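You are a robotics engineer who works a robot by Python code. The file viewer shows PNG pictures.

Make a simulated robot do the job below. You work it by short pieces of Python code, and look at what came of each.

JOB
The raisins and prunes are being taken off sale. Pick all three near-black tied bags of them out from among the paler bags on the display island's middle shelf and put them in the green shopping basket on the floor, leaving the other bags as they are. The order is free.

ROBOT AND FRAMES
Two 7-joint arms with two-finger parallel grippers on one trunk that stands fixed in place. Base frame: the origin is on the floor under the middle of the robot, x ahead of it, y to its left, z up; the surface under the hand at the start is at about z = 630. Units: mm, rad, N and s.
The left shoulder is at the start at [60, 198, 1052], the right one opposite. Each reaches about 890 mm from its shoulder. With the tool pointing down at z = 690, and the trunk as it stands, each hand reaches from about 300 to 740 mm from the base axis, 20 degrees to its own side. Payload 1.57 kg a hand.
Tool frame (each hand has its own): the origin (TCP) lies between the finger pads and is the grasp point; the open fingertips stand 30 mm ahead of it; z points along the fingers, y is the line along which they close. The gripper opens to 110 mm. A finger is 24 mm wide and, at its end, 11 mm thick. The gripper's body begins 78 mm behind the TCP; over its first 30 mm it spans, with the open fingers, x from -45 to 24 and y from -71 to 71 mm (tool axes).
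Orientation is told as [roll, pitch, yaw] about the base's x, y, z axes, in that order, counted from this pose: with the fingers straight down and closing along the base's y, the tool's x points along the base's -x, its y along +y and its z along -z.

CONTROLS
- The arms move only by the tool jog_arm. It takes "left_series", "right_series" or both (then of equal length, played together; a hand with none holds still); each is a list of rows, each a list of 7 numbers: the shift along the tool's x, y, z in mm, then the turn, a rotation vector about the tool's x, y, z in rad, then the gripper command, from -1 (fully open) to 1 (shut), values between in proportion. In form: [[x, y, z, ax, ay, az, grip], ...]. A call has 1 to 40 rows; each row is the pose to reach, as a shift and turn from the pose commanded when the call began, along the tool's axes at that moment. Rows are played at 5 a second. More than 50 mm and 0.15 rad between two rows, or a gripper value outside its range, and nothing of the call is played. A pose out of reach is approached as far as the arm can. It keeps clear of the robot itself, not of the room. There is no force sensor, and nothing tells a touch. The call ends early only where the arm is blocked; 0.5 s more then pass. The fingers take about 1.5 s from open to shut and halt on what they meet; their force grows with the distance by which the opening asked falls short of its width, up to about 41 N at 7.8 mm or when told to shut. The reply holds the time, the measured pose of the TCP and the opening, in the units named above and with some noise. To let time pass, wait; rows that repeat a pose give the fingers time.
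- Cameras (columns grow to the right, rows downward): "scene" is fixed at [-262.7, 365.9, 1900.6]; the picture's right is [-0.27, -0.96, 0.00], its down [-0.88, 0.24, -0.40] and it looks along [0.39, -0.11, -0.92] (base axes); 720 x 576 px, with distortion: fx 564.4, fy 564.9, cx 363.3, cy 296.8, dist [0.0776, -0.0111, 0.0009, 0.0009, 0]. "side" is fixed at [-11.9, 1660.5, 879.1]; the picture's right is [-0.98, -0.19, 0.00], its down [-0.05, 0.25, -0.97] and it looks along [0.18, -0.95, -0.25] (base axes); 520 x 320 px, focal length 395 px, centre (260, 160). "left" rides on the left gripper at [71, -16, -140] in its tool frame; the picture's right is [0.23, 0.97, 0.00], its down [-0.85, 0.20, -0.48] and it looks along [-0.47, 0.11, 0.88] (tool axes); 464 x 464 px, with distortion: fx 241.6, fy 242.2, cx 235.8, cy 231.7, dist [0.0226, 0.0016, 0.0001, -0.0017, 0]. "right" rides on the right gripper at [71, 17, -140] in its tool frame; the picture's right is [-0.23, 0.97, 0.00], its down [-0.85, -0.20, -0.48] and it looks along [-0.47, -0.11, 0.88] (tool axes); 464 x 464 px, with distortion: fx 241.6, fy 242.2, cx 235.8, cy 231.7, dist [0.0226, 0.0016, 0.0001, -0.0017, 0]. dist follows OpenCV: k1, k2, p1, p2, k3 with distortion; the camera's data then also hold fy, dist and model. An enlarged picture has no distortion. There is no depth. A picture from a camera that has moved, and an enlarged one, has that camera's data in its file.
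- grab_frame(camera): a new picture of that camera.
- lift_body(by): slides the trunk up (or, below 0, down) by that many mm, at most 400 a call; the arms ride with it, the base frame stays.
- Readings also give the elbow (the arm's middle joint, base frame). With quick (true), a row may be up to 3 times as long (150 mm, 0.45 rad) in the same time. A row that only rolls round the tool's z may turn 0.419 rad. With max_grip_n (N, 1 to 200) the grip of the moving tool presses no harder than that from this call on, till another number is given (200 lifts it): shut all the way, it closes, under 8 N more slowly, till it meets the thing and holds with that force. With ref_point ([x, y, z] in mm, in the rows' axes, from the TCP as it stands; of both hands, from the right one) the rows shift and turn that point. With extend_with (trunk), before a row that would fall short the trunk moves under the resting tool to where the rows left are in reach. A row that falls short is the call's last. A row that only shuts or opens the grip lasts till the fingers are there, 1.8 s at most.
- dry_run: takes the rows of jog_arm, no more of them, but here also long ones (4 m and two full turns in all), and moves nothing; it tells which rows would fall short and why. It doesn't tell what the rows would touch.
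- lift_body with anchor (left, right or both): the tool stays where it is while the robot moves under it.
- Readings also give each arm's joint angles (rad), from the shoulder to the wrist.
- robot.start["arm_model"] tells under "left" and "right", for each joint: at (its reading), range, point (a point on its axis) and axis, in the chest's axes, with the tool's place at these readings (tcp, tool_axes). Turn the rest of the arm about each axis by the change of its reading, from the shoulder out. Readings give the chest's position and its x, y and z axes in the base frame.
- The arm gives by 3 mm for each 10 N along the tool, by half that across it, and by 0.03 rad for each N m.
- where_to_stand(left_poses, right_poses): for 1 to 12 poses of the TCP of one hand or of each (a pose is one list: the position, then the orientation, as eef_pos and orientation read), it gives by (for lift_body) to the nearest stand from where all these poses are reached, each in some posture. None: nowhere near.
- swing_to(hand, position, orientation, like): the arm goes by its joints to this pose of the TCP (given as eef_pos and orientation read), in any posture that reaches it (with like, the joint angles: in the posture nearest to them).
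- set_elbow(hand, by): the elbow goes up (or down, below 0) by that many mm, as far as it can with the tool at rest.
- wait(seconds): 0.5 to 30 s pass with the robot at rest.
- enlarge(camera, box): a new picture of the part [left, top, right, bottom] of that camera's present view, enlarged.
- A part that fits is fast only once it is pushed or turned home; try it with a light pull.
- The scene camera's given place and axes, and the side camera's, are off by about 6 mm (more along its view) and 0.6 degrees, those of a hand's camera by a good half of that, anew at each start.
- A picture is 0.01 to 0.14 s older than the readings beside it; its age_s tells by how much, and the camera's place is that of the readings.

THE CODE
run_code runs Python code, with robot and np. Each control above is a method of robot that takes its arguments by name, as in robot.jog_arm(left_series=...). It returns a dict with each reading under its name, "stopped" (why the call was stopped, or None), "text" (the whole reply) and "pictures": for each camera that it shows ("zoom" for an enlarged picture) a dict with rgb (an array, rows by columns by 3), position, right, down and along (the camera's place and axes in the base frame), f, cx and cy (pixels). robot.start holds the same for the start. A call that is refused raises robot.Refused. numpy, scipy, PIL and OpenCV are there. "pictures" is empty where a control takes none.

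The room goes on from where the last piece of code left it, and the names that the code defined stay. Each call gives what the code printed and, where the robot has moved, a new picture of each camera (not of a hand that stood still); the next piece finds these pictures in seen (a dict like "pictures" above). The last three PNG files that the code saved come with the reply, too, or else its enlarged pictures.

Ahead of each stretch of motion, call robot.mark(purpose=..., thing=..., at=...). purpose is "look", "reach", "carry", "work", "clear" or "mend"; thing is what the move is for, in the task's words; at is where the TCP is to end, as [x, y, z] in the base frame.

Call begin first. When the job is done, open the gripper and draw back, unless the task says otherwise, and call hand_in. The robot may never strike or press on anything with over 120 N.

Request:
begin()

```text
The code runs in /workdir/runs/start0.
clock: 0.0
left_eef_pos: [368.1, 336.8, 902.8]
left_orientation: [0.001, 0.001, 0.0]
left_opening: 110.0
left_joint angles: [0.305, -0.016, 0.0, 2.227, -0.442, 0.869, -0.028]
left_elbow: [89.7, 312.4, 1341.0]
right_eef_pos: [515.3, 4.7, 943.3]
right_orientation: [-0.001, 0.003, 0.001]
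right_opening: 110.2
right_joint angles: [-0.621, 0.668, -0.195, 1.525, -0.215, 1.122, 0.567]
right_elbow: [241.8, -163.7, 1297.7]
trunk travel left (down, up): [-500.0, 90.0]
chest position: [1.5, -0.2, 1051.5]
chest axes: [[1.0, 0.0, -0.0014], [0.0, 1.0, -0.0009], [0.0014, 0.0009, 1.0]]
at 0 s; pictures: scene, right, left, side
```

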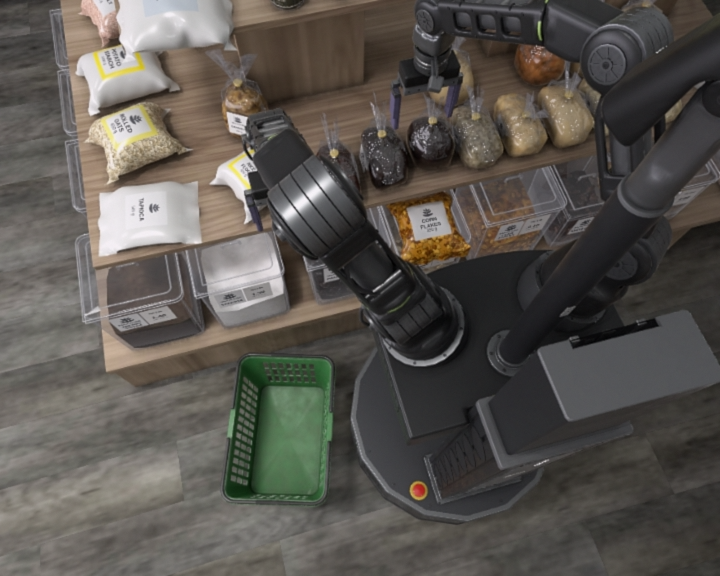

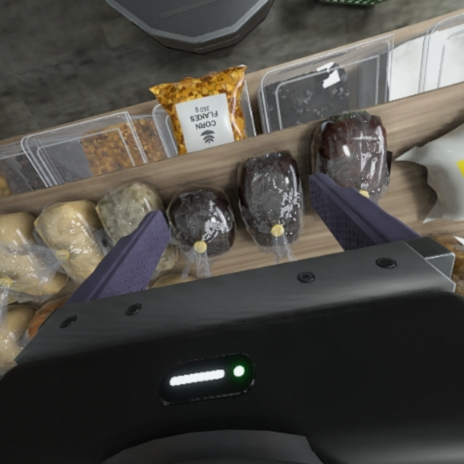

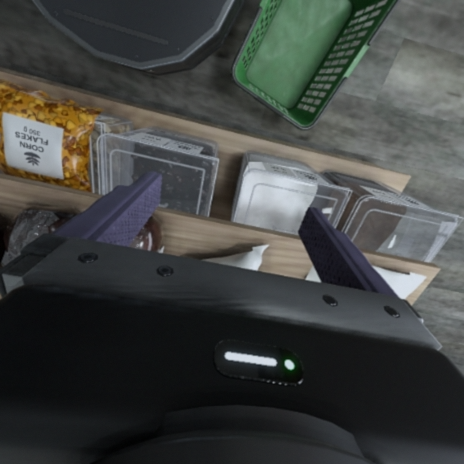

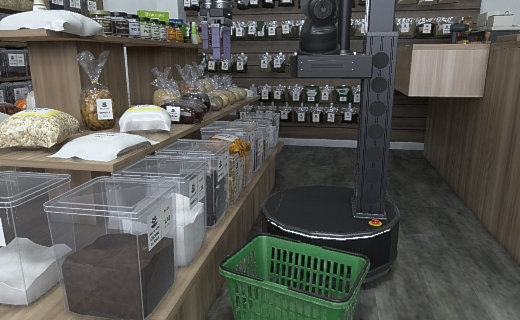

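```python
import json
print({k:(v if k not in('pictures','arm_model','text') else None) for k,v in robot.start.items()})
print(json.dumps(robot.start['arm_model']))
for k,p in robot.start['pictures'].items(): print(k,{a:b for a,b in p.items() if a!='rgb'})
Z={}
Z['s1']=robot.enlarge(camera='scene',box=[300,60,500,220])['pictures']['zoom']
Z['side1']=robot.enlarge(camera='side',box=[130,40,270,140])['pictures']['zoom']
Z['r1']=robot.enlarge(camera='right',box=[140,80,420,300])['pictures']['zoom']
for k,p in Z.items(): print(k,p['rgb'].shape,{a:b for a,b in p.items() if a!='rgb'})
```

```text
{'stopped': None, 'text': None, 'clock': 0.0, 'left_eef_pos': [368.1, 336.8, 902.8], 'left_orientation': [0.001, 0.001, 0.0], 'left_opening': 110.0, 'left_joint angles': [0.305, -0.016, 0.0, 2.227, -0.442, 0.869, -0.028], 'left_elbow': [89.7, 312.4, 1341.0], 'right_eef_pos': [515.3, 4.7, 943.3], 'right_orientation': [-0.001, 0.003, 0.001], 'right_opening': 110.2, 'right_joint angles': [-0.621, 0.668, -0.195, 1.525, -0.215, 1.122, 0.567], 'right_elbow': [241.8, -163.7, 1297.7], 'trunk travel left (down, up)': [-500.0, 90.0], 'chest position': [1.5, -0.2, 1051.5], 'chest axes': [[1.0, 0.0, -0.0014], [0.0, 1.0, -0.0009], [0.0014, 0.0009, 1.0]], 'pictures': None, 'arm_model': None}
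{"left": {"at": [0.30526, -0.01484, -0.00087, 2.22687, -0.44209, 0.8697, -0.02845], "range": [[-2.25147, 2.25147], [-1.46608, 2.05949], [-2.56563, 2.56563], [0.03491, 2.56563], [-2.86234, 2.86234], [-1.41372, 1.41372], [-3.00197, 3.00197]], "point": [[58.7, 142.7, -150.1], [58.5, 197.5, 0.5], [57.0, 228.7, 87.5], [88.1, 312.0, 287.2], [190.6, 330.4, 243.2], [364.9, 335.4, 96.6], [365.1, 335.5, 26.6]], "axis": [[-0.0014, 0.3421, 0.9397], [-0.3001, 0.8962, -0.3267], [0.0156, -0.3378, -0.9411], [-0.3009, 0.896, -0.3266], [-0.7651, -0.0223, 0.6436], [-0.0285, 0.9996, 0.0009], [-0.0019, -0.0009, 1.0]], "slides": [false, false, false, false, false, false, false], "tcp": [365.4, 335.7, -146.4], "tool_axes": [[-1.0, 0.0, -0.0019], [0.0, 1.0, 0.0009], [0.0019, 0.0009, -1.0]]}, "right": {"at": [-0.62064, 0.66846, -0.19495, 1.52594, -0.21398, 1.12294, 0.56636], "range": [[-2.25147, 2.25147], [-1.46608, 2.05949], [-2.56563, 2.56563], [0.03491, 2.56563], [-2.86234, 2.86234], [-1.41372, 1.41372], [-3.00197, 3.00197]], "point": [[58.7, -144.2, -150.4], [58.5, -199.3, 0.2], [105.0, -193.0, 79.8], [240.1, -160.8, 248.6], [338.6, -107.2, 234.1], [512.1, 3.0, 135.9], [512.2, 3.1, 65.9]], "axis": [[0.0014, 0.3437, -0.9391], [-0.5819, 0.764, 0.2788], [0.503, 0.0687, 0.8616], [-0.4471, 0.8738, 0.1914], [0.7615, 0.484, -0.4312], [-0.5366, 0.8438, -0.0003], [0.0019, 0.0009, -1.0]], "slides": [false, false, false, false, false, false, false], "tcp": [512.6, 3.3, -107.1], "tool_axes": [[-1.0, 0.0, -0.0019], [0.0, 1.0, 0.0009], [0.0019, 0.0009, -1.0]]}}
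scene {'position': array([-262.7,  365.9, 1900.6]), 'right': array([-0.2662, -0.9639,  0.    ]), 'down': array([-0.8832,  0.244 , -0.4005]), 'along': array([ 0.386 , -0.1066, -0.9163]), 'f': 564.4, 'cx': 363.3, 'cy': 296.8, 'fy': 564.9, 'dist': array([ 0.0776, -0.0111,  0.0009,  0.0009,  0.    ]), 'model': 'radial', 'age_s': 0.043}
right {'position': array([ 443.7,   21.6, 1082.5]), 'right': array([ 0.2278,  0.9737, -0.0033]), 'down': array([ 0.8553, -0.1984,  0.4786]), 'along': array([ 0.4654, -0.1119, -0.878 ]), 'f': 241.6, 'cx': 235.8, 'cy': 231.7, 'fy': 242.2, 'dist': array([ 0.0226,  0.0016,  0.0001, -0.0017,  0.    ]), 'model': 'radial', 'age_s': 0.033}
left {'position': array([ 296.9,  321.2, 1043.4]), 'right': array([-2.276e-01,  9.738e-01, -4.000e-04]), 'down': array([0.8563, 0.2003, 0.4761]), 'along': array([ 0.4636,  0.1081, -0.8794]), 'f': 241.6, 'cx': 235.8, 'cy': 231.7, 'fy': 242.2, 'dist': array([ 0.0226,  0.0016,  0.0001, -0.0017,  0.    ]), 'model': 'radial', 'age_s': 0.048}
side {'position': array([ -11.9, 1660.5,  879.1]), 'right': array([-0.9823, -0.1875,  0.    ]), 'down': array([-0.0475,  0.2486, -0.9674]), 'along': array([ 0.1814, -0.9503, -0.2531]), 'f': 395.1, 'cx': 260.0, 'cy': 160.0, 'age_s': 0.026}
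s1 (579, 720, 3) {'position': array([-262.7,  365.9, 1900.6]), 'right': array([-0.2662, -0.9639,  0.    ]), 'down': array([-0.8832,  0.244 , -0.4005]), 'along': array([ 0.386 , -0.1066, -0.9163]), 'f': 2042.4, 'cx': 228.4, 'cy': 850.2, 'age_s': 0.043}
side1 (320, 520, 3) {'position': array([ -11.9, 1660.5,  879.1]), 'right': array([-0.9823, -0.1875,  0.    ]), 'down': array([-0.0475,  0.2486, -0.9674]), 'along': array([ 0.1814, -0.9503, -0.2531]), 'f': 1264.3, 'cx': 452.0, 'cy': 384.0, 'age_s': 0.026}
r1 (464, 464, 3) {'position': array([ 443.7,   21.6, 1082.5]), 'right': array([ 0.2278,  0.9737, -0.0033]), 'down': array([ 0.8553, -0.1984,  0.4786]), 'along': array([ 0.4654, -0.1119, -0.878 ]), 'f': 403.9, 'cx': 159.1, 'cy': 300.5, 'age_s': 0.033}
at 0 s; pictures: 002_zoom.png, 003_zoom.png, 004_zoom.png
```

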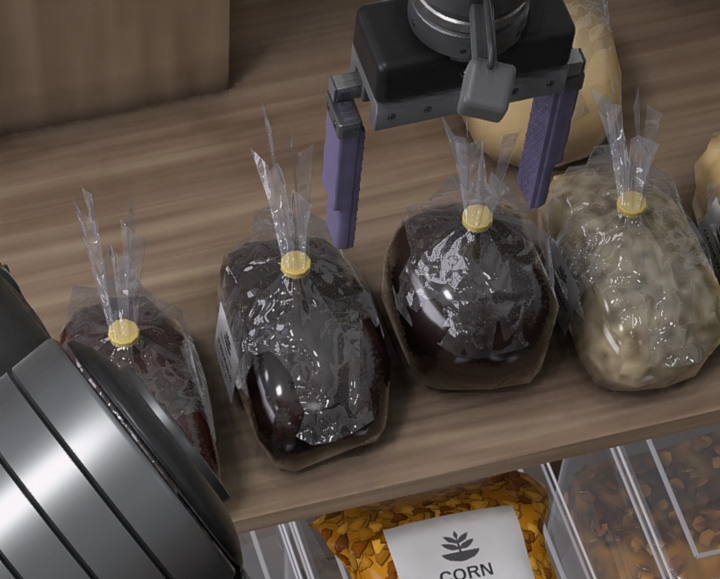

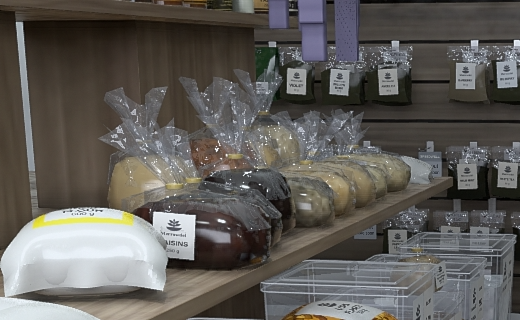

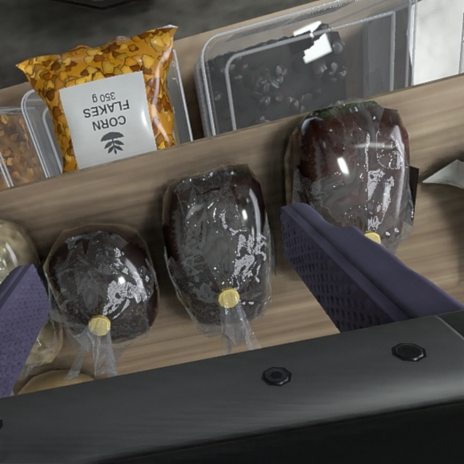

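```python
import cv2
from PIL import Image
from scipy.spatial.transform import Rotation as Rot
def ray(p,u,v):
    fx=p['f'];fy=p.get('fy',fx)
    if 'dist' in p:
        K=np.array([[fx,0,p['cx']],[0,fy,p['cy']],[0,0,1.]])
        x,y=cv2.undistortPoints(np.array([[[u,v]]],float),K,np.array(p['dist'],float))[0,0]
    else: x,y=(u-p['cx'])/fx,(v-p['cy'])/fy
    d=np.array(p['right'])*x+np.array(p['down'])*y+np.array(p['along'])
    return np.array(p['position'],float),d/np.linalg.norm(d)
def atz(p,u,v,z):
    o,d=ray(p,u,v); return o+d*(z-o[2])/d[2]
def tri(*obs):
    A=np.zeros((3,3));b=np.zeros(3);rs=[]
    for p,u,v in obs:
        o,d=ray(p,u,v);M=np.eye(3)-np.outer(d,d);A+=M;b+=M@o;rs.append((o,M))
    X=np.linalg.solve(A,b)
    return X.round(1),[round(float(np.linalg.norm(M@(X-o))),1) for o,M in rs]
def proj(p,X):
    X=np.atleast_2d(np.array(X,float))-p['position']
    c=np.stack([X@p['right'],X@p['down'],X@p['along']],1)
    fx=p['f'];fy=p.get('fy',fx)
    K=np.array([[fx,0,p['cx']],[0,fy,p['cy']],[0,0,1.]])
    return cv2.projectPoints(c,np.zeros(3),np.zeros(3),K,np.array(p.get('dist',np.zeros(5)),float))[0][:,0]
np.set_printoptions(suppress=True,precision=1,linewidth=150)
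S0=robot.start['pictures']
print('tie C',tri((Z['s1'],477,217),(Z['r1'],99,325)), tri((Z['s1'],477,217),(Z['r1'],99,325),(Z['side1'],235,157)))
print('tie B',tri((Z['s1'],295,263),(Z['r1'],229,297)), tri((Z['s1'],295,263),(Z['r1'],229,297),(Z['side1'],193,181)))
print('tie A',tri((Z['s1'],123,332),(Z['r1'],372,238)), tri((Z['s1'],123,332),(Z['r1'],372,238),(Z['side1'],174,187)))
Z['s2']=robot.enlarge(camera='scene',box=[190,330,370,520])['pictures']['zoom']
Z['s3']=robot.enlarge(camera='scene',box=[420,0,720,200])['pictures']['zoom']
Z['side2']=robot.enlarge(camera='side',box=[200,210,390,320])['pictures']['zoom']
```

```text
tie C (array([602.3, -56.7, 806.9]), [8.9, 8.9]) (array([643. , -80.1, 739.9]), [14.1, 8.0, 7.7])
tie B (array([664.9,  52. , 708.6]), [10.6, 10.6]) (array([655. ,  51.8, 717. ]), [14.3, 7.5, 7.5])
tie A (array([625.6, 191. , 723.5]), [11.2, 11.2]) (array([622.1, 189.9, 723.3]), [14.3, 8.0, 6.4])
at 0 s; pictures: 005_zoom.png, 006_zoom.png, 007_zoom.png
```

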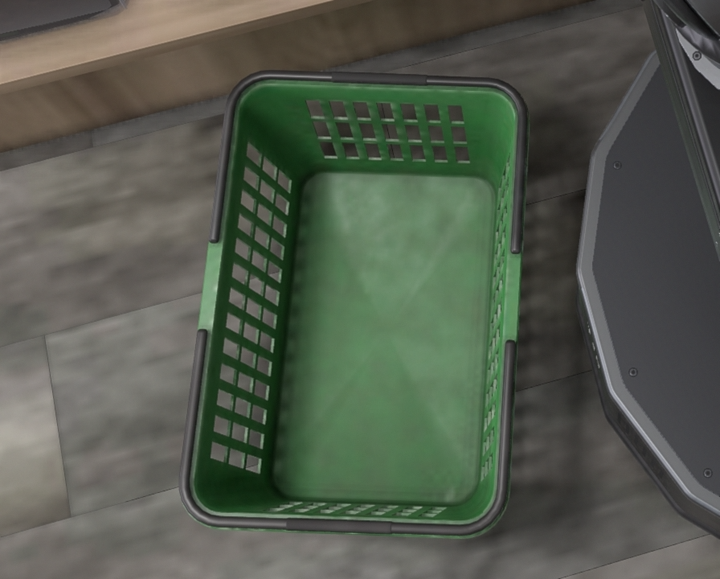

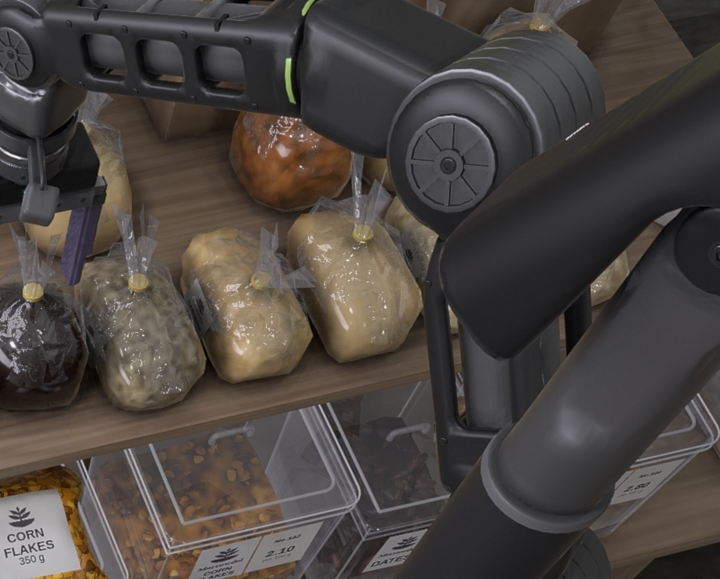

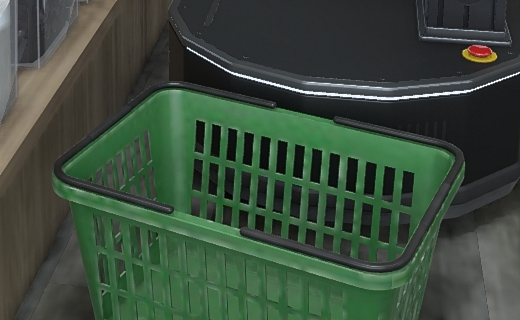

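```python
R0=np.diag([-1.,1,-1])
def Rtool(o): return Rot.from_euler('xyz',o).as_matrix()@R0
def finger_pts(pos,o,op):
    R=Rtool(o);P=[]
    for s in(1,-1):
        for x in(-12,12):
            for y in(op/2,op/2+11):
                P.append(np.array(pos)+R@np.array([x,s*y,30]))
    return np.array(P)
def show(p,pts,name,scale=1,col=(255,0,0)):
    im=np.ascontiguousarray(p['rgb']).copy()
    if scale!=1: im=cv2.resize(im,None,fx=scale,fy=scale,interpolation=cv2.INTER_CUBIC)
    for u,v in proj(p,pts):
        cv2.circle(im,(int(round((u+.5)*scale-.5)),int(round((v+.5)*scale-.5))),2,col,-1)
    Image.fromarray(im).save(name)
st=robot.start
FP=np.vstack([finger_pts(st['right_eef_pos'],st['right_orientation'],110),finger_pts(st['left_eef_pos'],st['left_orientation'],110)])
Z['s4']=robot.enlarge(camera='scene',box=[370,50,490,146])['pictures']['zoom']
Z['side3']=robot.enlarge(camera='side',box=[180,20,270,76])['pictures']['zoom']
show(Z['s4'],FP,'a.png'); show(Z['side3'],FP,'b.png',2); show(S0['right'],FP,'c.png',2)
print(proj(Z['s4'],FP[:8])); print(proj(Z['side3'],FP))
```

```text
[[193.9 441.7]
 [165.  448.1]
 [213.4 492.4]
 [184.3 499. ]
 [480.4 377.8]
 [508.8 371.5]
 [501.9 427.6]
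 [530.5 421.2]]
[[138.5 159.9]
 [133.5 159.6]
 [170.7 159.7]
 [165.9 159.4]
 [185.1 162.8]
 [189.4 163.1]
 [215.5 162.6]
 [219.7 162.8]
 [200.1 220.8]
 [194.3 220.8]
 [241.  220.8]
 [235.5 220.8]
 [253.4 220.1]
 [258.3 220. ]
 [291.4 220.1]
 [296.  220. ]]
at 0 s; pictures: a.png, b.png, c.png
```

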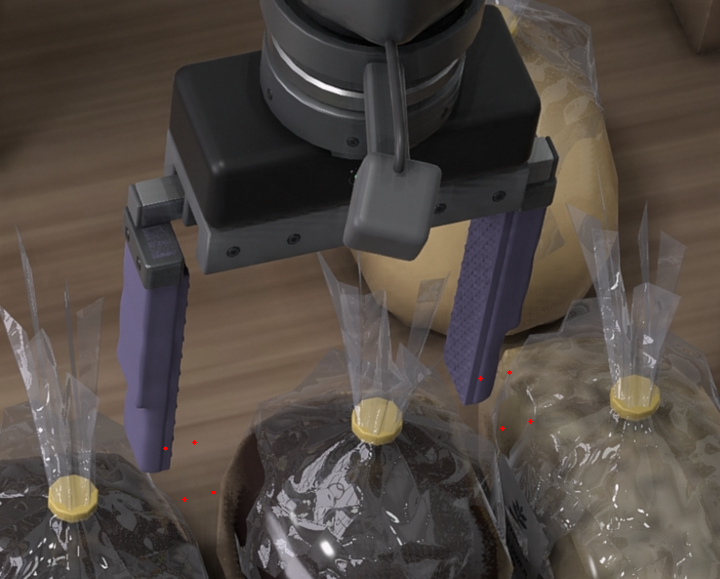

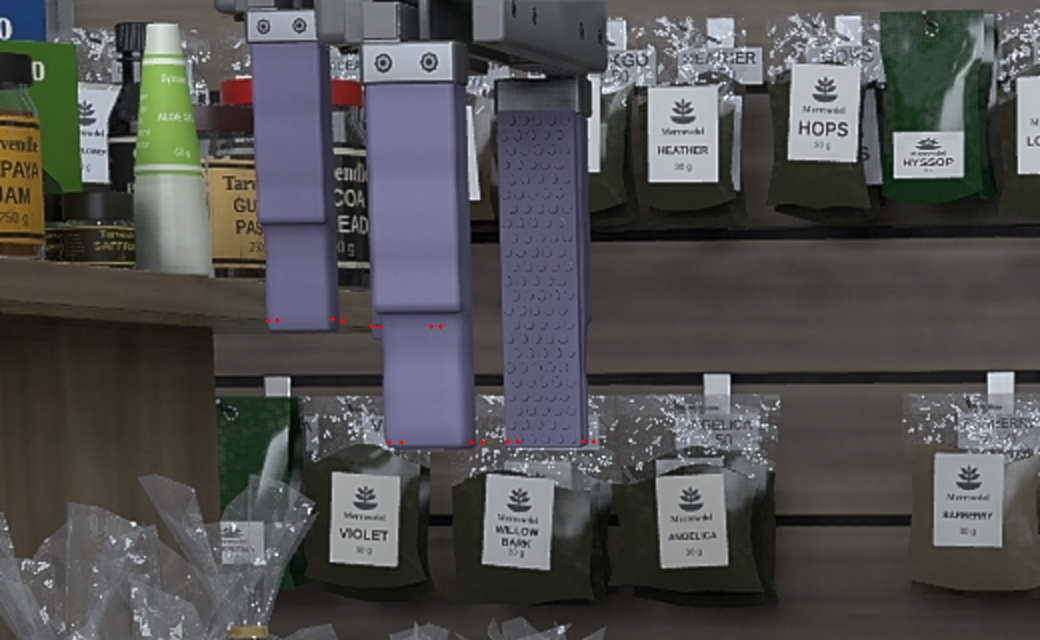

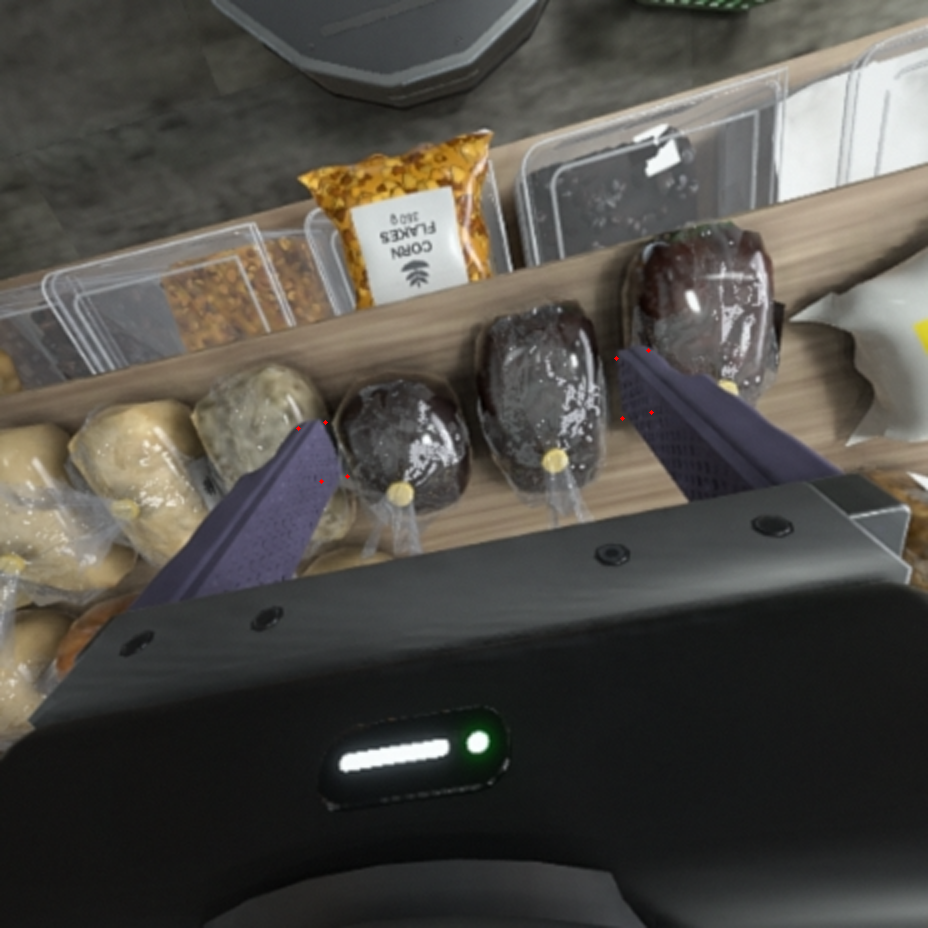

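```python
def rotfix(p,pairs):
    A=[];B=[]
    for X,(u,v) in pairs:
        o,d=ray(p,u,v);t=np.array(X)-o;A.append(t/np.linalg.norm(t));B.append(d)
    a=np.mean(A,0);b=np.mean(B,0);a/=np.linalg.norm(a);b/=np.linalg.norm(b)
    return Rot.from_rotvec(np.cross(b,a))
FIX={'scene':rotfix(Z['s4'],[(FP[2],(170,468)),(FP[3],(142,473)),(FP[6],(464,405)),(FP[7],(491,399))]),
     'side':rotfix(Z['side3'],[(FP[1],(133,165)),(FP[3],(167,165)),(FP[9],(192,223)),(FP[11],(235,223)),(FP[12],(252,223)),(FP[14],(290,223))])}
print({k:np.degrees(r.as_rotvec()) for k,r in FIX.items()})
def fx(p):
    q=dict(p)
    k='scene' if p['position'][2]>1800 else 'side' if p['position'][1]>1500 else None
    if k:
        for a in('right','down','along'): q[a]=FIX[k].apply(p[a])
    return q
s1,r1,sd1=fx(Z['s1']),Z['r1'],fx(Z['side1'])
print('tie C',tri((s1,477,217),(r1,99,325)), tri((s1,477,217),(r1,99,325),(sd1,235,157)))
print('tie B',tri((s1,295,263),(r1,229,297)), tri((s1,295,263),(r1,229,297),(sd1,193,181)))
print('tie A',tri((s1,123,332),(r1,372,238)), tri((s1,123,332),(r1,372,238),(sd1,174,187)))
Z['side4']=robot.enlarge(camera='side',box=[145,60,235,130])['pictures']['zoom']
Z['r2']=robot.enlarge(camera='right',box=[150,130,320,300])['pictures']['zoom']
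Z['r3']=robot.enlarge(camera='right',box=[280,90,420,230])['pictures']['zoom']
```

```text
{'scene': array([-0.4,  0.5, -0.5]), 'side': array([-0.1, -0. , -0. ])}
tie C (array([637.5, -85.4, 742.6]), [0.7, 0.7]) (array([639.4, -87. , 738.4]), [1.4, 0.5, 1.5])
tie B (array([648.,  46., 722.]), [1.1, 1.1]) (array([650.7,  45.4, 716.7]), [2.1, 0.8, 1.5])
tie A (array([612.5, 181.5, 733. ]), [2.7, 2.7]) (array([617.9, 183. , 723.6]), [4.3, 3.7, 1.7])
at 0 s; pictures: 010_zoom.png, 011_zoom.png, 012_zoom.png
```

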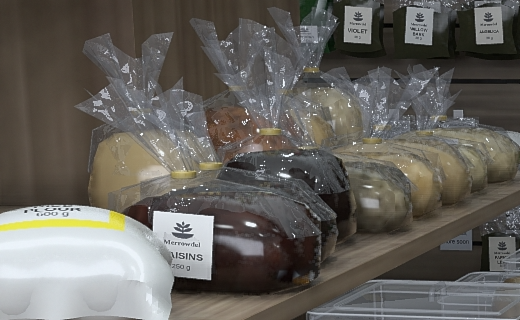

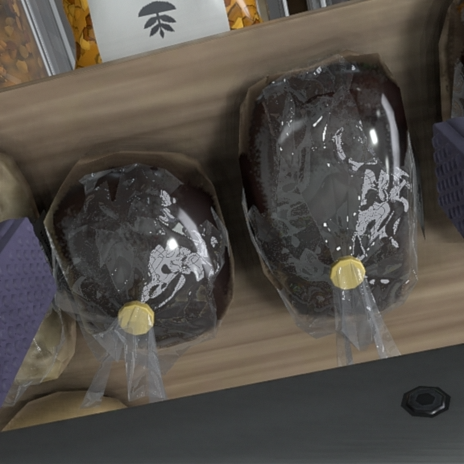

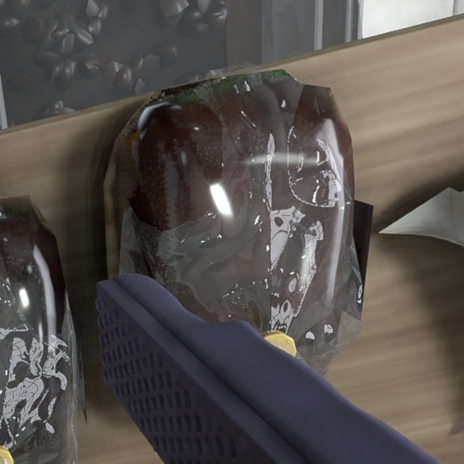

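```python
def rect(p,z,xr,yr,s=2.5,grid=50):
    xs=np.arange(xr[1],xr[0],-1/s);ys=np.arange(yr[1],yr[0],-1/s)
    Y,X=np.meshgrid(ys,xs)
    uv=proj(p,np.stack([X.ravel(),Y.ravel(),np.full(X.size,z)],1)).reshape(X.shape+(2,)).astype(np.float32)
    im=cv2.remap(np.ascontiguousarray(p['rgb']),uv[...,0],uv[...,1],cv2.INTER_CUBIC)
    im=(255*(im/255.)**0.7).astype(np.uint8)
    ov=im.copy()
    for x in range(int(np.ceil(xr[0]/grid))*grid,xr[1],grid):
        r=int((xr[1]-x)*s);cv2.line(ov,(0,r),(im.shape[1],r),(0,255,255),1);cv2.putText(im,str(x),(2,r-2),0,.45,(255,255,0),1)
    for y in range(int(np.ceil(yr[0]/grid))*grid,yr[1],grid):
        c=int((yr[1]-y)*s);cv2.line(ov,(c,0),(c,im.shape[0]),(0,255,255),1);cv2.putText(im,str(y),(c+2,12),0,.45,(255,255,0),1)
    return cv2.addWeighted(im,.7,ov,.3,0)
Image.fromarray(rect(r1,680,(480,760),(-200,300),2.2)).save('a.png')
Image.fromarray(rect(s1,680,(480,760),(-200,300),2.2)).save('b.png')
Z['s5']=robot.enlarge(camera='scene',box=[200,0,460,208])['pictures']['zoom']
Image.fromarray(Z['s5']['rgb']).save('c.png')
# shelf edge
for z in (610,630,650):
    print(z,atz(r1,10,190,z),atz(r1,450,88,z),atz(s1,245,530,z),atz(s1,710,422,z))
```

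```text
610 [ 512.8 -174.   610. ] [518.6 311.1 610. ] [511.5 121.6 610. ] [ 508.5 -244.3  610. ]
630 [ 509.8 -165.7  630. ] [515.4 298.9 630. ] [499.5 125.4 630. ] [ 496.6 -234.8  630. ]
650 [ 506.9 -157.4  650. ] [512.3 286.6 650. ] [487.5 129.1 650. ] [ 484.6 -225.3  650. ]
at 0 s; pictures: a.png, b.png, c.png
```

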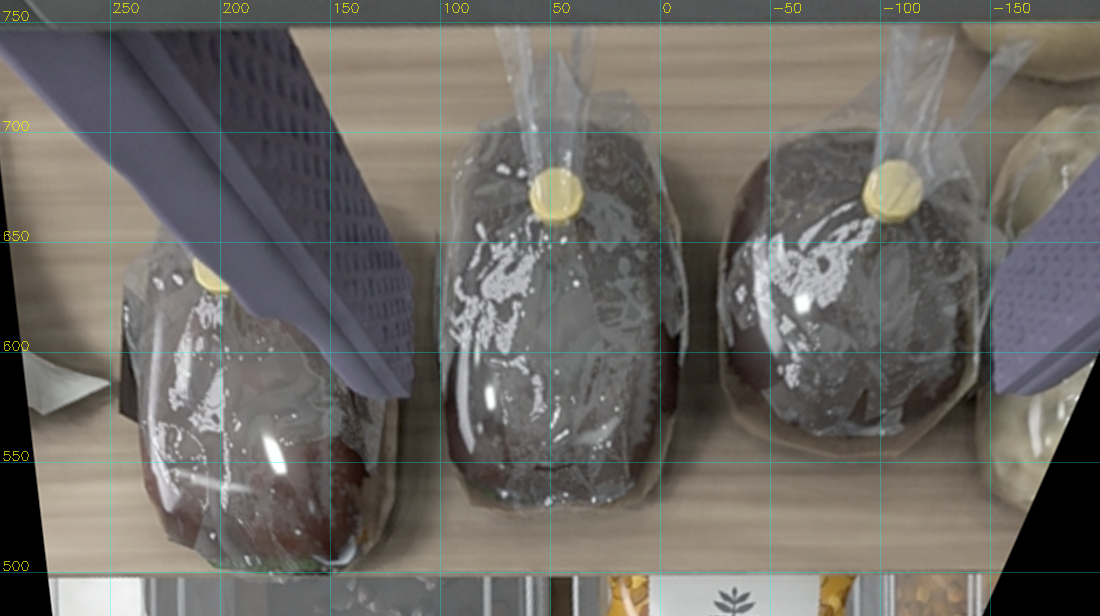

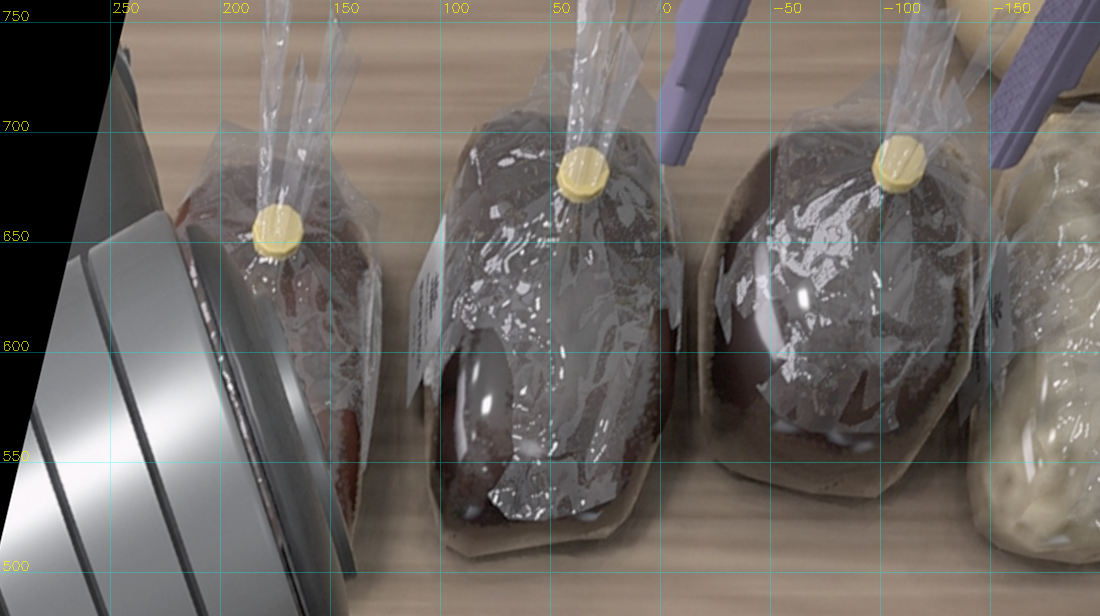

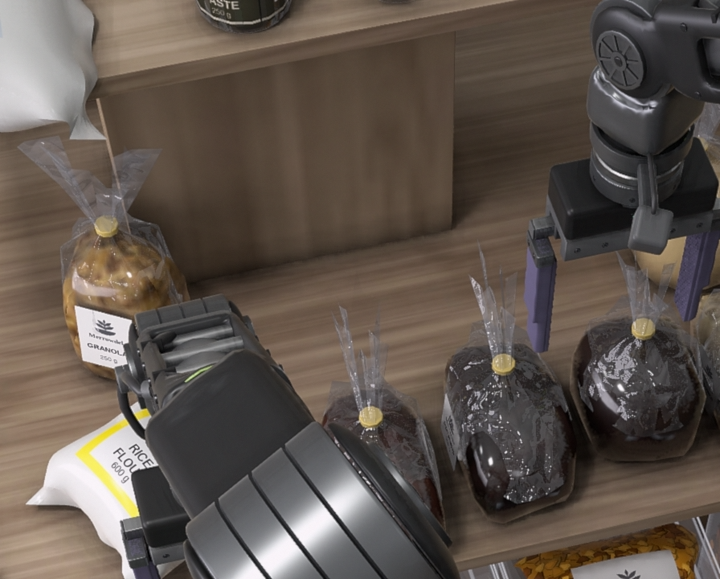

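```python
s2,sd2=fx(Z['s2']),fx(Z['side2']);sc=fx(S0['scene']);sd=fx(S0['side'])
# handle ends
print(tri((s2,214,241),(sd2,172,211)),tri((s2,203,331),(sd2,241,231)),tri((s2,517,252),(sd2,276,105)),tri((s2,511,342),(sd2,335,120)))
for z in (230,250):
    print(z,[atz(s2,u,v,z) for u,v in[(240,80),(520,88),(498,528),(188,512)]])
print('bottom',[atz(s2,u,v,8) for u,v in[(303,175),(495,178),(475,500),(275,495)]])
Z['l1']=robot.enlarge(camera='left',box=[200,0,464,264])['pictures']['zoom']
Z['side5']=robot.enlarge(camera='side',box=[0,0,260,160])['pictures']['zoom']
Z['side6']=robot.enlarge(camera='side',box=[130,90,390,250])['pictures']['zoom']
```

```text
(array([179.5, 624.2, 234.4]), [2.8, 2.8]) (array([ 99.7, 650. , 235. ]), [1.7, 1.7]) (array([ 90.4, 348.2, 235.4]), [2.6, 2.6]) (array([ 11.4, 374.9, 234.3]), [1.7, 1.7])
230 [array([335.3, 570.1, 230. ]), array([251.6, 303.9, 230. ]), array([-142.3,  427.4,  230. ]), array([-52.6, 693.5, 230. ])]
250 [array([328.2, 567.7, 250. ]), array([245.5, 304.6, 250. ]), array([-143.8,  426.7,  250. ]), array([-55.1, 689.6, 250. ])]
bottom [array([288.3, 551.4,   8. ]), array([227.5, 348.4,   8. ]), array([-93.6, 451.6,   8. ]), array([-32.7, 648.1,   8. ])]
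at 0 s; pictures: 014_zoom.png, 015_zoom.png, 016_zoom.png
```

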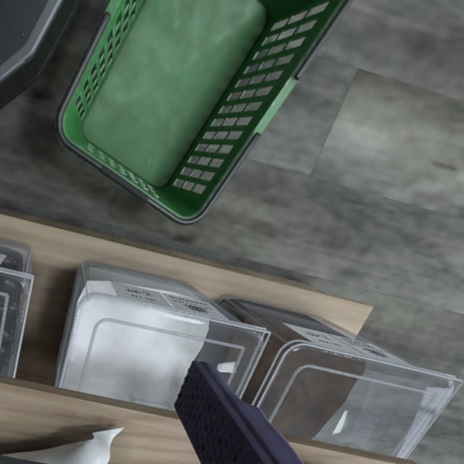

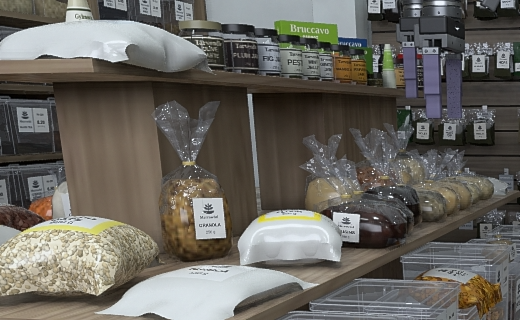

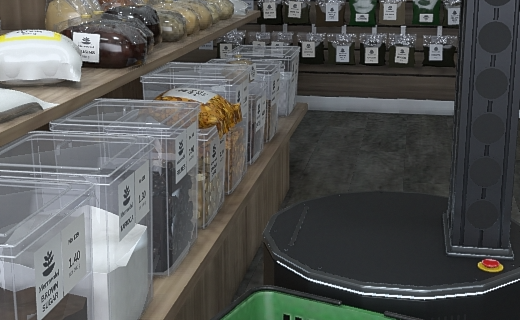

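```python
sd5,sd6,l1,s5=fx(Z['side5']),fx(Z['side6']),Z['l1'],fx(Z['s5'])
# top shelf front edge: scene s5 points (100,80),(560,0); side5 points (150,68),(400,88)
def line_from_planes(p,a,b,q,c,d):
    o1,d1=ray(p,*a);_,d2=ray(p,*b);n1=np.cross(d1,d2)
    out=[]
    for uv in(c,d):
        o,e=ray(q,*uv);t=np.dot(o1-o,n1)/np.dot(e,n1);out.append(o+t*e)
    return out
print('top shelf',line_from_planes(s5,(100,80),(540,0),sd5,(160,69),(400,89)))
print('mid shelf',line_from_planes(s1,(245,520),(710,412),sd5,(300,295),(515,193)))
print('bin corner',tri((l1,267,329),(sc,284,273)))
print('low shelf corner',tri((l1,373,306),(sc,106,371)))
print('mid shelf corner',tri((S0['left'],440,269),(sc,94,267)))
for P in ([618,183,745],[650,45,740],[639,-87,760],[95,499,120],[200,466,120],[-10,532,120]):
    print(P,robot.where_to_stand(left_poses=[P+[0,0,0]])['text'])
print(robot.where_to_stand(left_poses=[[618,183,745,0,0,0],[650,45,740,0,0,0],[95,499,120,0,0,1.27]])['text'])
print(robot.where_to_stand(left_poses=[[618,183,745,0,0,0],[95,499,120,0,0,1.27]])['text'])
```

```text
top shelf [array([836.4, 416.2, 952.6]), array([ 812.1, -721.6,  953.9])]
mid shelf [array([515.1, 613.1, 623.7]), array([ 502.5, -951. ,  625.3])]
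bin corner (array([298.8, 394. , 863.5]), [40.8, 40.8])
low shelf corner (array([390.3, 956.5, 230.2]), [10.7, 10.7])
mid shelf corner (array([514.3, 823.1, 620.9]), [5.6, 5.6])
[618, 183, 745] by: 0.0
[650, 45, 740] by: 0.0
[639, -87, 760] by: None
[95, 499, 120] by: -300.0
[200, 466, 120] by: -300.0
[-10, 532, 120] by: -300.0
by: None
by: -200.0
at 0 s; pictures: scene, side
```

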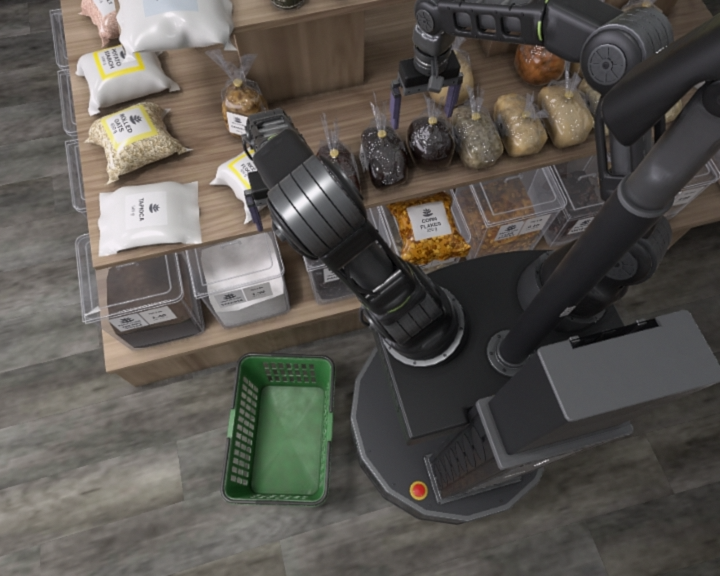

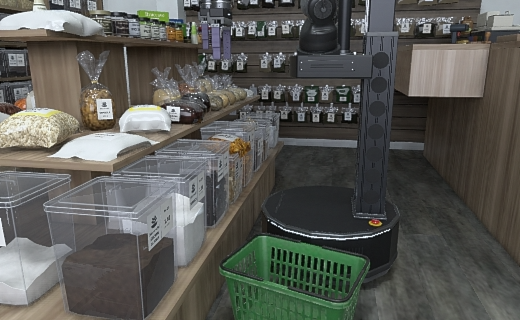

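```python
from scipy.optimize import least_squares
AM=robot.start['arm_model']
CH=np.array(robot.start['chest axes']).T
def fk(hand,q,cz=1051.5,pts=False):
    m=AM[hand];R=np.eye(3);t=np.zeros(3);P=[]
    for i in range(7):
        a=np.array(m['axis'][i]);a=a/np.linalg.norm(a);p=np.array(m['point'][i])
        P.append(R@p+t)
        Ri=Rot.from_rotvec(a*(q[i]-m['at'][i])).as_matrix()
        t=t+R@(p-Ri@p);R=R@Ri
    c=np.array([1.5,-.2,cz])
    pos=c+CH@(R@np.array(m['tcp'])+t);Rt=CH@R@np.array(m['tool_axes']).T
    if pts: return pos,Rt,np.array([c+CH@p for p in P])
    return pos,Rt
print(fk('left',st['left_joint angles'],pts=True))
def ik(hand,pos,R,cz,q0,w=2.):
    rg=np.array(AM[hand]['range']);q0=np.clip(np.array(q0),rg[:,0]+.03,rg[:,1]-.03)
    def f(q):
        p,r=fk(hand,q,cz)
        return np.r_[p-pos,300*Rot.from_matrix(r@R.T).as_rotvec(),w*(q-q0)]
    s=least_squares(f,q0,bounds=(rg[:,0]+.02,rg[:,1]-.02))
    return s.x,np.linalg.norm(s.fun[:6])
q0=st['left_joint angles']
np.set_printoptions(precision=2)
for nm,P,o in [('A',[618,183,745],[0,0,0]),('B',[650,45,740],[0,0,0]),('B',[645,45,740],[0,-.2,0]),('C',[639,-87,760],[0,0,0]),('C',[633,-85,758],[0,-.25,-.3]),('C',[633,-85,758],[0,-.35,-.45])]:
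    for cz in (1051,950,850,800):
        q,e=ik('left',np.array(P),Rtool(o),cz,q0);print(nm,o,cz,q,round(e,1))
for P in ([95,499,120],[200,466,120],[-10,532,120]):
  for yaw in (-.3,1.27):
    for cz in (900,850,800,750):
        q,e=ik('left',np.array(P),Rtool([0,0,yaw]),cz,[1.2,1,0,1.,0,1,0]);print(P,yaw,cz,q,round(e,1))
```

```text
(array([367.1, 335.2, 904.7]), array([[-1.,  0.,  0.],
       [ 0.,  1.,  0.],
       [-0.,  0., -1.]]), array([[  60. ,  142.4,  901.2],
       [  60. ,  197.3, 1051.7],
       [  58.5,  228.5, 1138.7],
       [  89.7,  311.9, 1338.4],
       [ 192.2,  330.2, 1294.4],
       [ 366.5,  335. , 1147.7],
       [ 366.7,  335.1, 1077.7]]))
A [0, 0, 0] 1051 [ 0.01  1.03 -0.    1.26 -0.45  0.9   0.28] 0.0
A [0, 0, 0] 950 [-0.03  0.85  0.03  1.28 -0.43  1.07  0.27] 0.0
A [0, 0, 0] 850 [-0.07  0.74  0.07  1.18 -0.41  1.29  0.25] 0.1
A [0, 0, 0] 800 [-0.23  0.72 -0.16  1.08 -0.25  1.39  0.15] 0.2
B [0, 0, 0] 1051 [-0.19  1.31  0.02  0.88 -0.42  1.07  0.42] 0.1
B [0, 0, 0] 950 [-0.24  1.14  0.04  0.9  -0.4   1.22  0.42] 0.1
B [0, 0, 0] 850 [-0.45  1.06 -0.34  0.8  -0.04  1.39  0.27] 2.8
B [0, 0, 0] 800 [-0.51  0.96 -0.41  0.87 -0.01  1.39  0.25] 19.0
B [0, -0.2, 0] 1051 [-0.26  1.13 -0.07  1.26 -0.51  0.7   0.58] 0.0
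B [0, -0.2, 0] 950 [-0.28  0.95 -0.01  1.28 -0.51  0.87  0.56] 0.0
B [0, -0.2, 0] 850 [-0.31  0.83  0.05  1.2  -0.49  1.09  0.52] 0.1
B [0, -0.2, 0] 800 [-0.33  0.8   0.06  1.1  -0.47  1.21  0.5 ] 0.1
C [0, 0, 0] 1051 [-0.4   1.61  0.05  0.34 -0.39  1.34  0.52] 0.8
C [0, 0, 0] 950 [-0.53  1.39 -0.28  0.51 -0.04  1.39  0.47] 5.4
C [0, 0, 0] 850 [-0.62  1.16 -0.34  0.7  -0.    1.39  0.46] 27.8
C [0, 0, 0] 800 [-0.66  1.06 -0.36  0.76 -0.    1.39  0.46] 43.5
C [0, -0.25, -0.3] 1051 [-0.41  1.23  0.01  1.13 -0.53  0.74  0.47] 0.1
C [0, -0.25, -0.3] 950 [-0.44  1.07  0.06  1.14 -0.52  0.91  0.44] 0.1
C [0, -0.25, -0.3] 850 [-0.47  0.97  0.1   1.02 -0.49  1.13  0.39] 0.1
C [0, -0.25, -0.3] 800 [-0.5   0.96  0.11  0.9  -0.47  1.26  0.36] 0.1
C [0, -0.35, -0.45] 1051 [-0.4   1.17 -0.    1.28 -0.58  0.55  0.37] 0.0
C [0, -0.35, -0.45] 950 [-0.41  0.99  0.08  1.3  -0.57  0.73  0.34] 0.0
C [0, -0.35, -0.45] 850 [-0.43  0.87  0.14  1.2  -0.53  0.95  0.29] 0.1
C [0, -0.35, -0.45] 800 [-0.45  0.85  0.16  1.1  -0.5   1.07  0.25] 0.1
[95, 499, 120] -0.3 900 [ 1.56  1.85  0.12  0.84 -0.77  0.15 -1.17] 0.1
[95, 499, 120] -0.3 850 [ 1.45  1.62 -0.05  1.18 -0.88 -0.01 -0.86] 0.0
[95, 499, 120] -0.3 800 [ 1.35  1.45 -0.17  1.43 -0.82 -0.12 -0.81] 0.0
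[95, 499, 120] -0.3 750 [ 1.3   1.29 -0.21  1.64 -0.78 -0.17 -0.83] 0.0
[95, 499, 120] 1.27 900 [ 1.48  1.84 -0.03  0.84 -0.08  0.11 -0.12] 0.0
[95, 499, 120] 1.27 850 [ 1.46  1.62 -0.04  1.18 -0.09 -0.01 -0.09] 0.0
[95, 499, 120] 1.27 800 [ 1.45  1.44 -0.05  1.43 -0.1  -0.08 -0.08] 0.0
[95, 499, 120] 1.27 750 [ 1.44  1.27 -0.06  1.64 -0.1  -0.11 -0.08] 0.0
[200, 466, 120] -0.3 900 [ 1.24  1.87 -0.03  0.84 -0.69  0.14 -0.86] 0.0
[200, 466, 120] -0.3 850 [ 1.12  1.65 -0.17  1.19 -0.69 -0.01 -0.69] 0.0
[200, 466, 120] -0.3 800 [ 1.03  1.49 -0.24  1.44 -0.63 -0.1  -0.68] 0.0
[200, 466, 120] -0.3 750 [ 0.97  1.33 -0.27  1.64 -0.59 -0.14 -0.7 ] 0.0
[200, 466, 120] 1.27 900 [ 1.16  1.87 -0.18  0.84  0.06  0.11  0.13] 0.0
[200, 466, 120] 1.27 850 [ 1.13  1.65 -0.16  1.19  0.09 -0.01  0.09] 0.0
[200, 466, 120] 1.27 800 [ 1.11  1.47 -0.15  1.44  0.1  -0.08  0.07] 0.0
[200, 466, 120] 1.27 750 [ 1.09  1.31 -0.15  1.64  0.1  -0.12  0.06] 0.0
[-10, 532, 120] -0.3 900 [ 1.83  1.94  0.33  0.58 -0.55  0.31 -1.8 ] 0.1
[-10, 532, 120] -0.3 850 [ 1.87  1.67  0.25  1.03 -0.86  0.16 -1.4 ] 0.1
[-10, 532, 120] -0.3 800 [ 1.83  1.46  0.15  1.3  -0.98  0.07 -1.17] 0.1
[-10, 532, 120] -0.3 750 [ 1.79  1.28  0.07  1.52 -1.04  0.   -1.04] 0.1
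[-10, 532, 120] 1.27 900 [ 1.75  1.93  0.11  0.58 -0.09  0.29 -0.46] 0.1
[-10, 532, 120] 1.27 850 [ 1.78  1.65  0.11  1.03 -0.21  0.12 -0.34] 0.0
[-10, 532, 120] 1.27 800 [ 1.78  1.45  0.08  1.3  -0.24  0.04 -0.28] 0.0
[-10, 532, 120] 1.27 750 [ 1.79  1.28  0.07  1.52 -0.25  0.   -0.25] 0.0
at 0 s; pictures: none, as the robot has not moved
```

```python
np.set_printoptions(precision=1)
def aty(p,u,v,y):
    o,d=ray(p,u,v); return o+d*(y-o[1])/d[1]
Z['side7']=robot.enlarge(camera='side',box=[150,62,222,128])['pictures']['zoom']
sd7=fx(Z['side7']);print(sd7['f'],sd7['rgb'].shape)
def rect_side(p,y,xr,zr,s=3.5,grid=20):
    xs=np.arange(xr[1],xr[0],-1/s);zs=np.arange(zr[1],zr[0],-1/s)
    X,Zz=np.meshgrid(xs,zs)
    uv=proj(p,np.stack([X.ravel(),np.full(X.size,y),Zz.ravel()],1)).reshape(X.shape+(2,)).astype(np.float32)
    im=cv2.remap(np.ascontiguousarray(p['rgb']),uv[...,0],uv[...,1],cv2.INTER_CUBIC)
    im=(255*(im/255.)**0.7).astype(np.uint8);ov=im.copy()
    for z in range(int(np.ceil(zr[0]/grid))*grid,zr[1],grid):
        r=int((zr[1]-z)*s);cv2.line(ov,(0,r),(im.shape[1],r),(0,255,255),1);cv2.putText(im,str(z),(2,r-2),0,.45,(255,255,0),1)
    for x in range(int(np.ceil(xr[0]/grid))*grid,xr[1],grid):
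        c=int((xr[1]-x)*s);cv2.line(ov,(c,0),(c,im.shape[0]),(0,255,255),1);cv2.putText(im,str(x),(c+2,12),0,.45,(255,255,0),1)
    return cv2.addWeighted(im,.8,ov,.2,0)
Image.fromarray(rect_side(sd7,183,(480,740),(610,870))).save('a.png')
Z['s6']=robot.enlarge(camera='scene',box=[305,85,425,195])['pictures']['zoom']
Image.fromarray(Z['s6']['rgb']).save('b.png')
for uv in [(84,190),(130,200),(75,213)]: print(aty(s1,*uv,183),atz(s1,*uv,800),atz(s1,*uv,830))
```

```text
1915.7 (320, 520, 3)
[714.8 183.  767.1] [686.4 188.3 800. ] [660.6 193.1 830. ]
[567.  183.  921.3] [669.8 160.3 800. ] [644.4 165.9 830. ]
[758.5 183.  694.3] [669. 199. 800.] [643.6 203.6 830. ]
at 0 s; pictures: a.png, b.png
```

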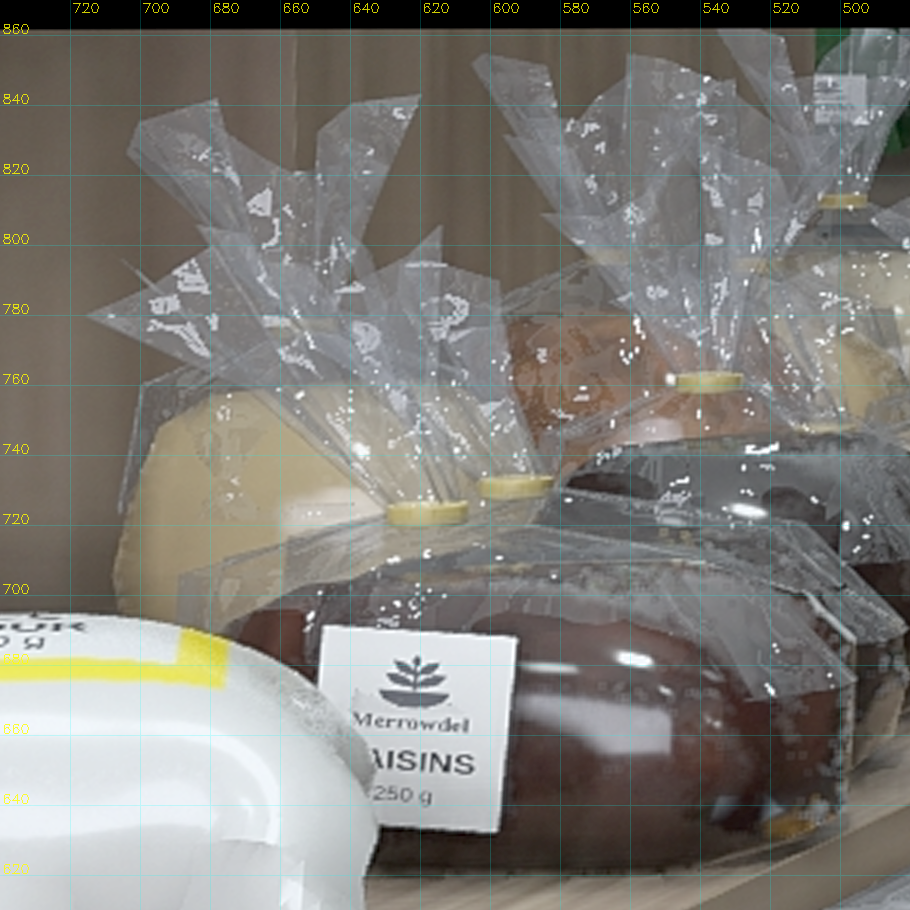

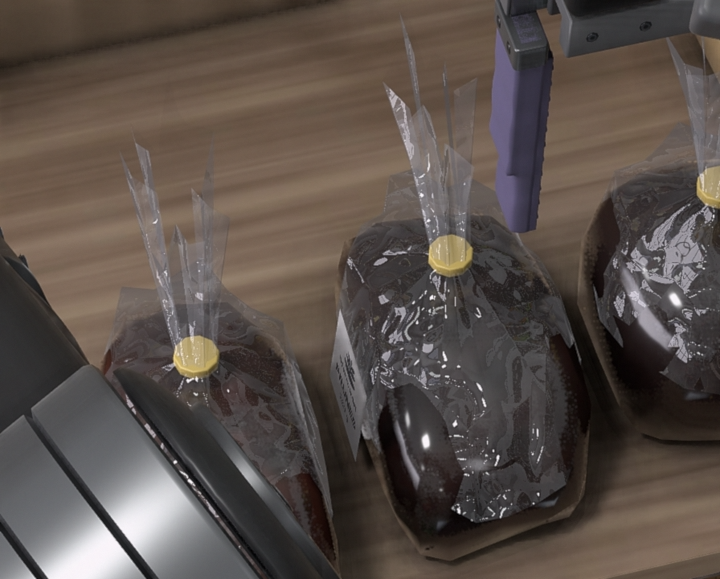

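```python
from scipy.spatial.transform import Slerp
from scipy.interpolate import PchipInterpolator
CUR={'r':robot.start}
def pose(hand):
    r=CUR['r'];return np.array(r[hand+'_eef_pos'],float),Rtool(r[hand+'_orientation'])
def G(op): return float(np.clip(1-2*op/110,-1,1))
def plan(hand,wps,g0,step=38,astep=.11,blend=40,n=None,ease=2.5,start=None):
    """wps: list of (pos, rpy, grip); corners are rounded, speed eases in and out"""
    p0,Rs=start or pose(hand)
    P=[p0]+[np.array(w[0],float) for w in wps];Rr=Rot.from_matrix([Rs]+[Rtool(w[1]) for w in wps]);g=[g0]+[w[2] for w in wps]
    L=[max(np.linalg.norm(P[i+1]-P[i]),(Rr[i+1]*Rr[i].inv()).magnitude()*step/astep,1e-3) for i in range(len(wps))]
    s=np.r_[0,np.cumsum(L)];P=np.array(P)
    def lin(t): return np.array([np.interp(t,s,P[:,k]) for k in range(3)])
    rv=(Rr*Rr[0].inv()).as_rotvec()
    def linr(t): return np.array([np.interp(t,s,rv[:,k]) for k in range(3)])
    def sm(f,t):
        b=min(blend,t,s[-1]-t);return np.mean([f(t+u) for u in np.linspace(-b,b,11)],0)
    if n is None: n=int(np.ceil(s[-1]/step+ease))
    v=np.array([min(1,(i+.7)/ease,(n-1-i+.6)/ease) for i in range(n)]);T=np.cumsum(v)/v.sum()*s[-1]
    poses=[(sm(lin,t),(Rot.from_rotvec(sm(linr,t))*Rr[0]).as_matrix(),float(np.interp(t,s,g))) for t in T]
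    rows=[list(map(float,np.r_[Rs.T@(p-p0),Rot.from_matrix(Rs.T@R).as_rotvec(),gg])) for p,R,gg in poses]
    return rows,poses
def rep(r):
    CUR['r']=r
    print('stopped',r['stopped'],'t',r['clock'])
    for k in('left_eef_pos','left_orientation','left_opening','left_joint angles','left_elbow','right_eef_pos','chest position'): print(' ',k,r.get(k))
    return r
lrows,lp=plan('left',[([570,205,890],[0,0,0],G(85)),([620,183,850],[0,0,0],G(70))],-1)
rrows,rp=plan('right',[([390,-300,945],[0,0,0],-1)],-1,n=len(lrows))
print(len(lrows),np.abs(np.diff(np.array(rrows)[:,:3],axis=0)).max(0))
print(robot.dry_run(left_series=lrows,right_series=rrows)['text'])
```

```text
11 [14.2 34.5  0.1]
every row is in reach
at 0 s; pictures: scene, side
```

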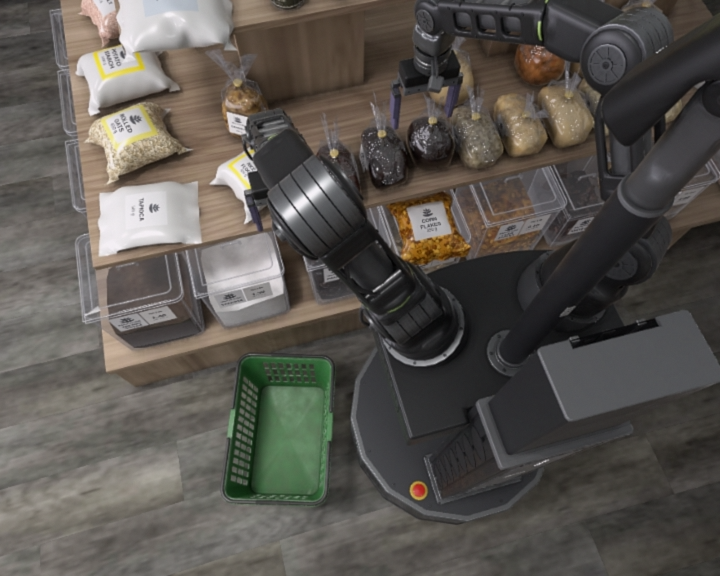

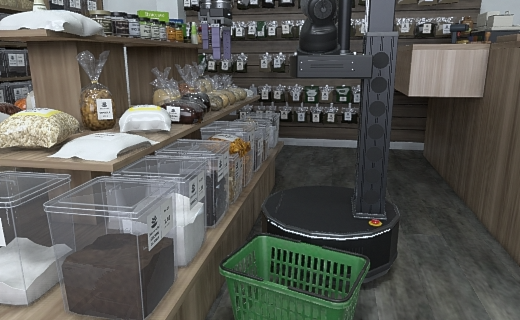

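```python
robot.mark(purpose='reach',thing='first near-black tied bag',at=[620,183,850])
r=rep(robot.jog_arm(left_series=lrows,right_series=rrows))
Z['l2']=robot.enlarge(camera='left',box=[140,70,340,270])['pictures']['zoom']
Z['s7']=robot.enlarge(camera='scene',box=[380,0,720,230])['pictures']['zoom']
```

```text
stopped None t 3.9
  left_eef_pos [618.2, 181.2, 850.0]
  left_orientation [0.002, -0.003, 0.001]
  left_opening 69.9
  left_joint angles [0.007, 0.84, 0.098, 1.288, -0.483, 1.086, 0.304]
  left_elbow [314.4, 256.7, 1219.0]
  right_eef_pos [390.9, -301.1, 945.0]
  chest position [1.7, 0.3, 1052.0]
at 4 s; pictures: scene, right, left, side, 031_zoom.png, 032_zoom.png
```

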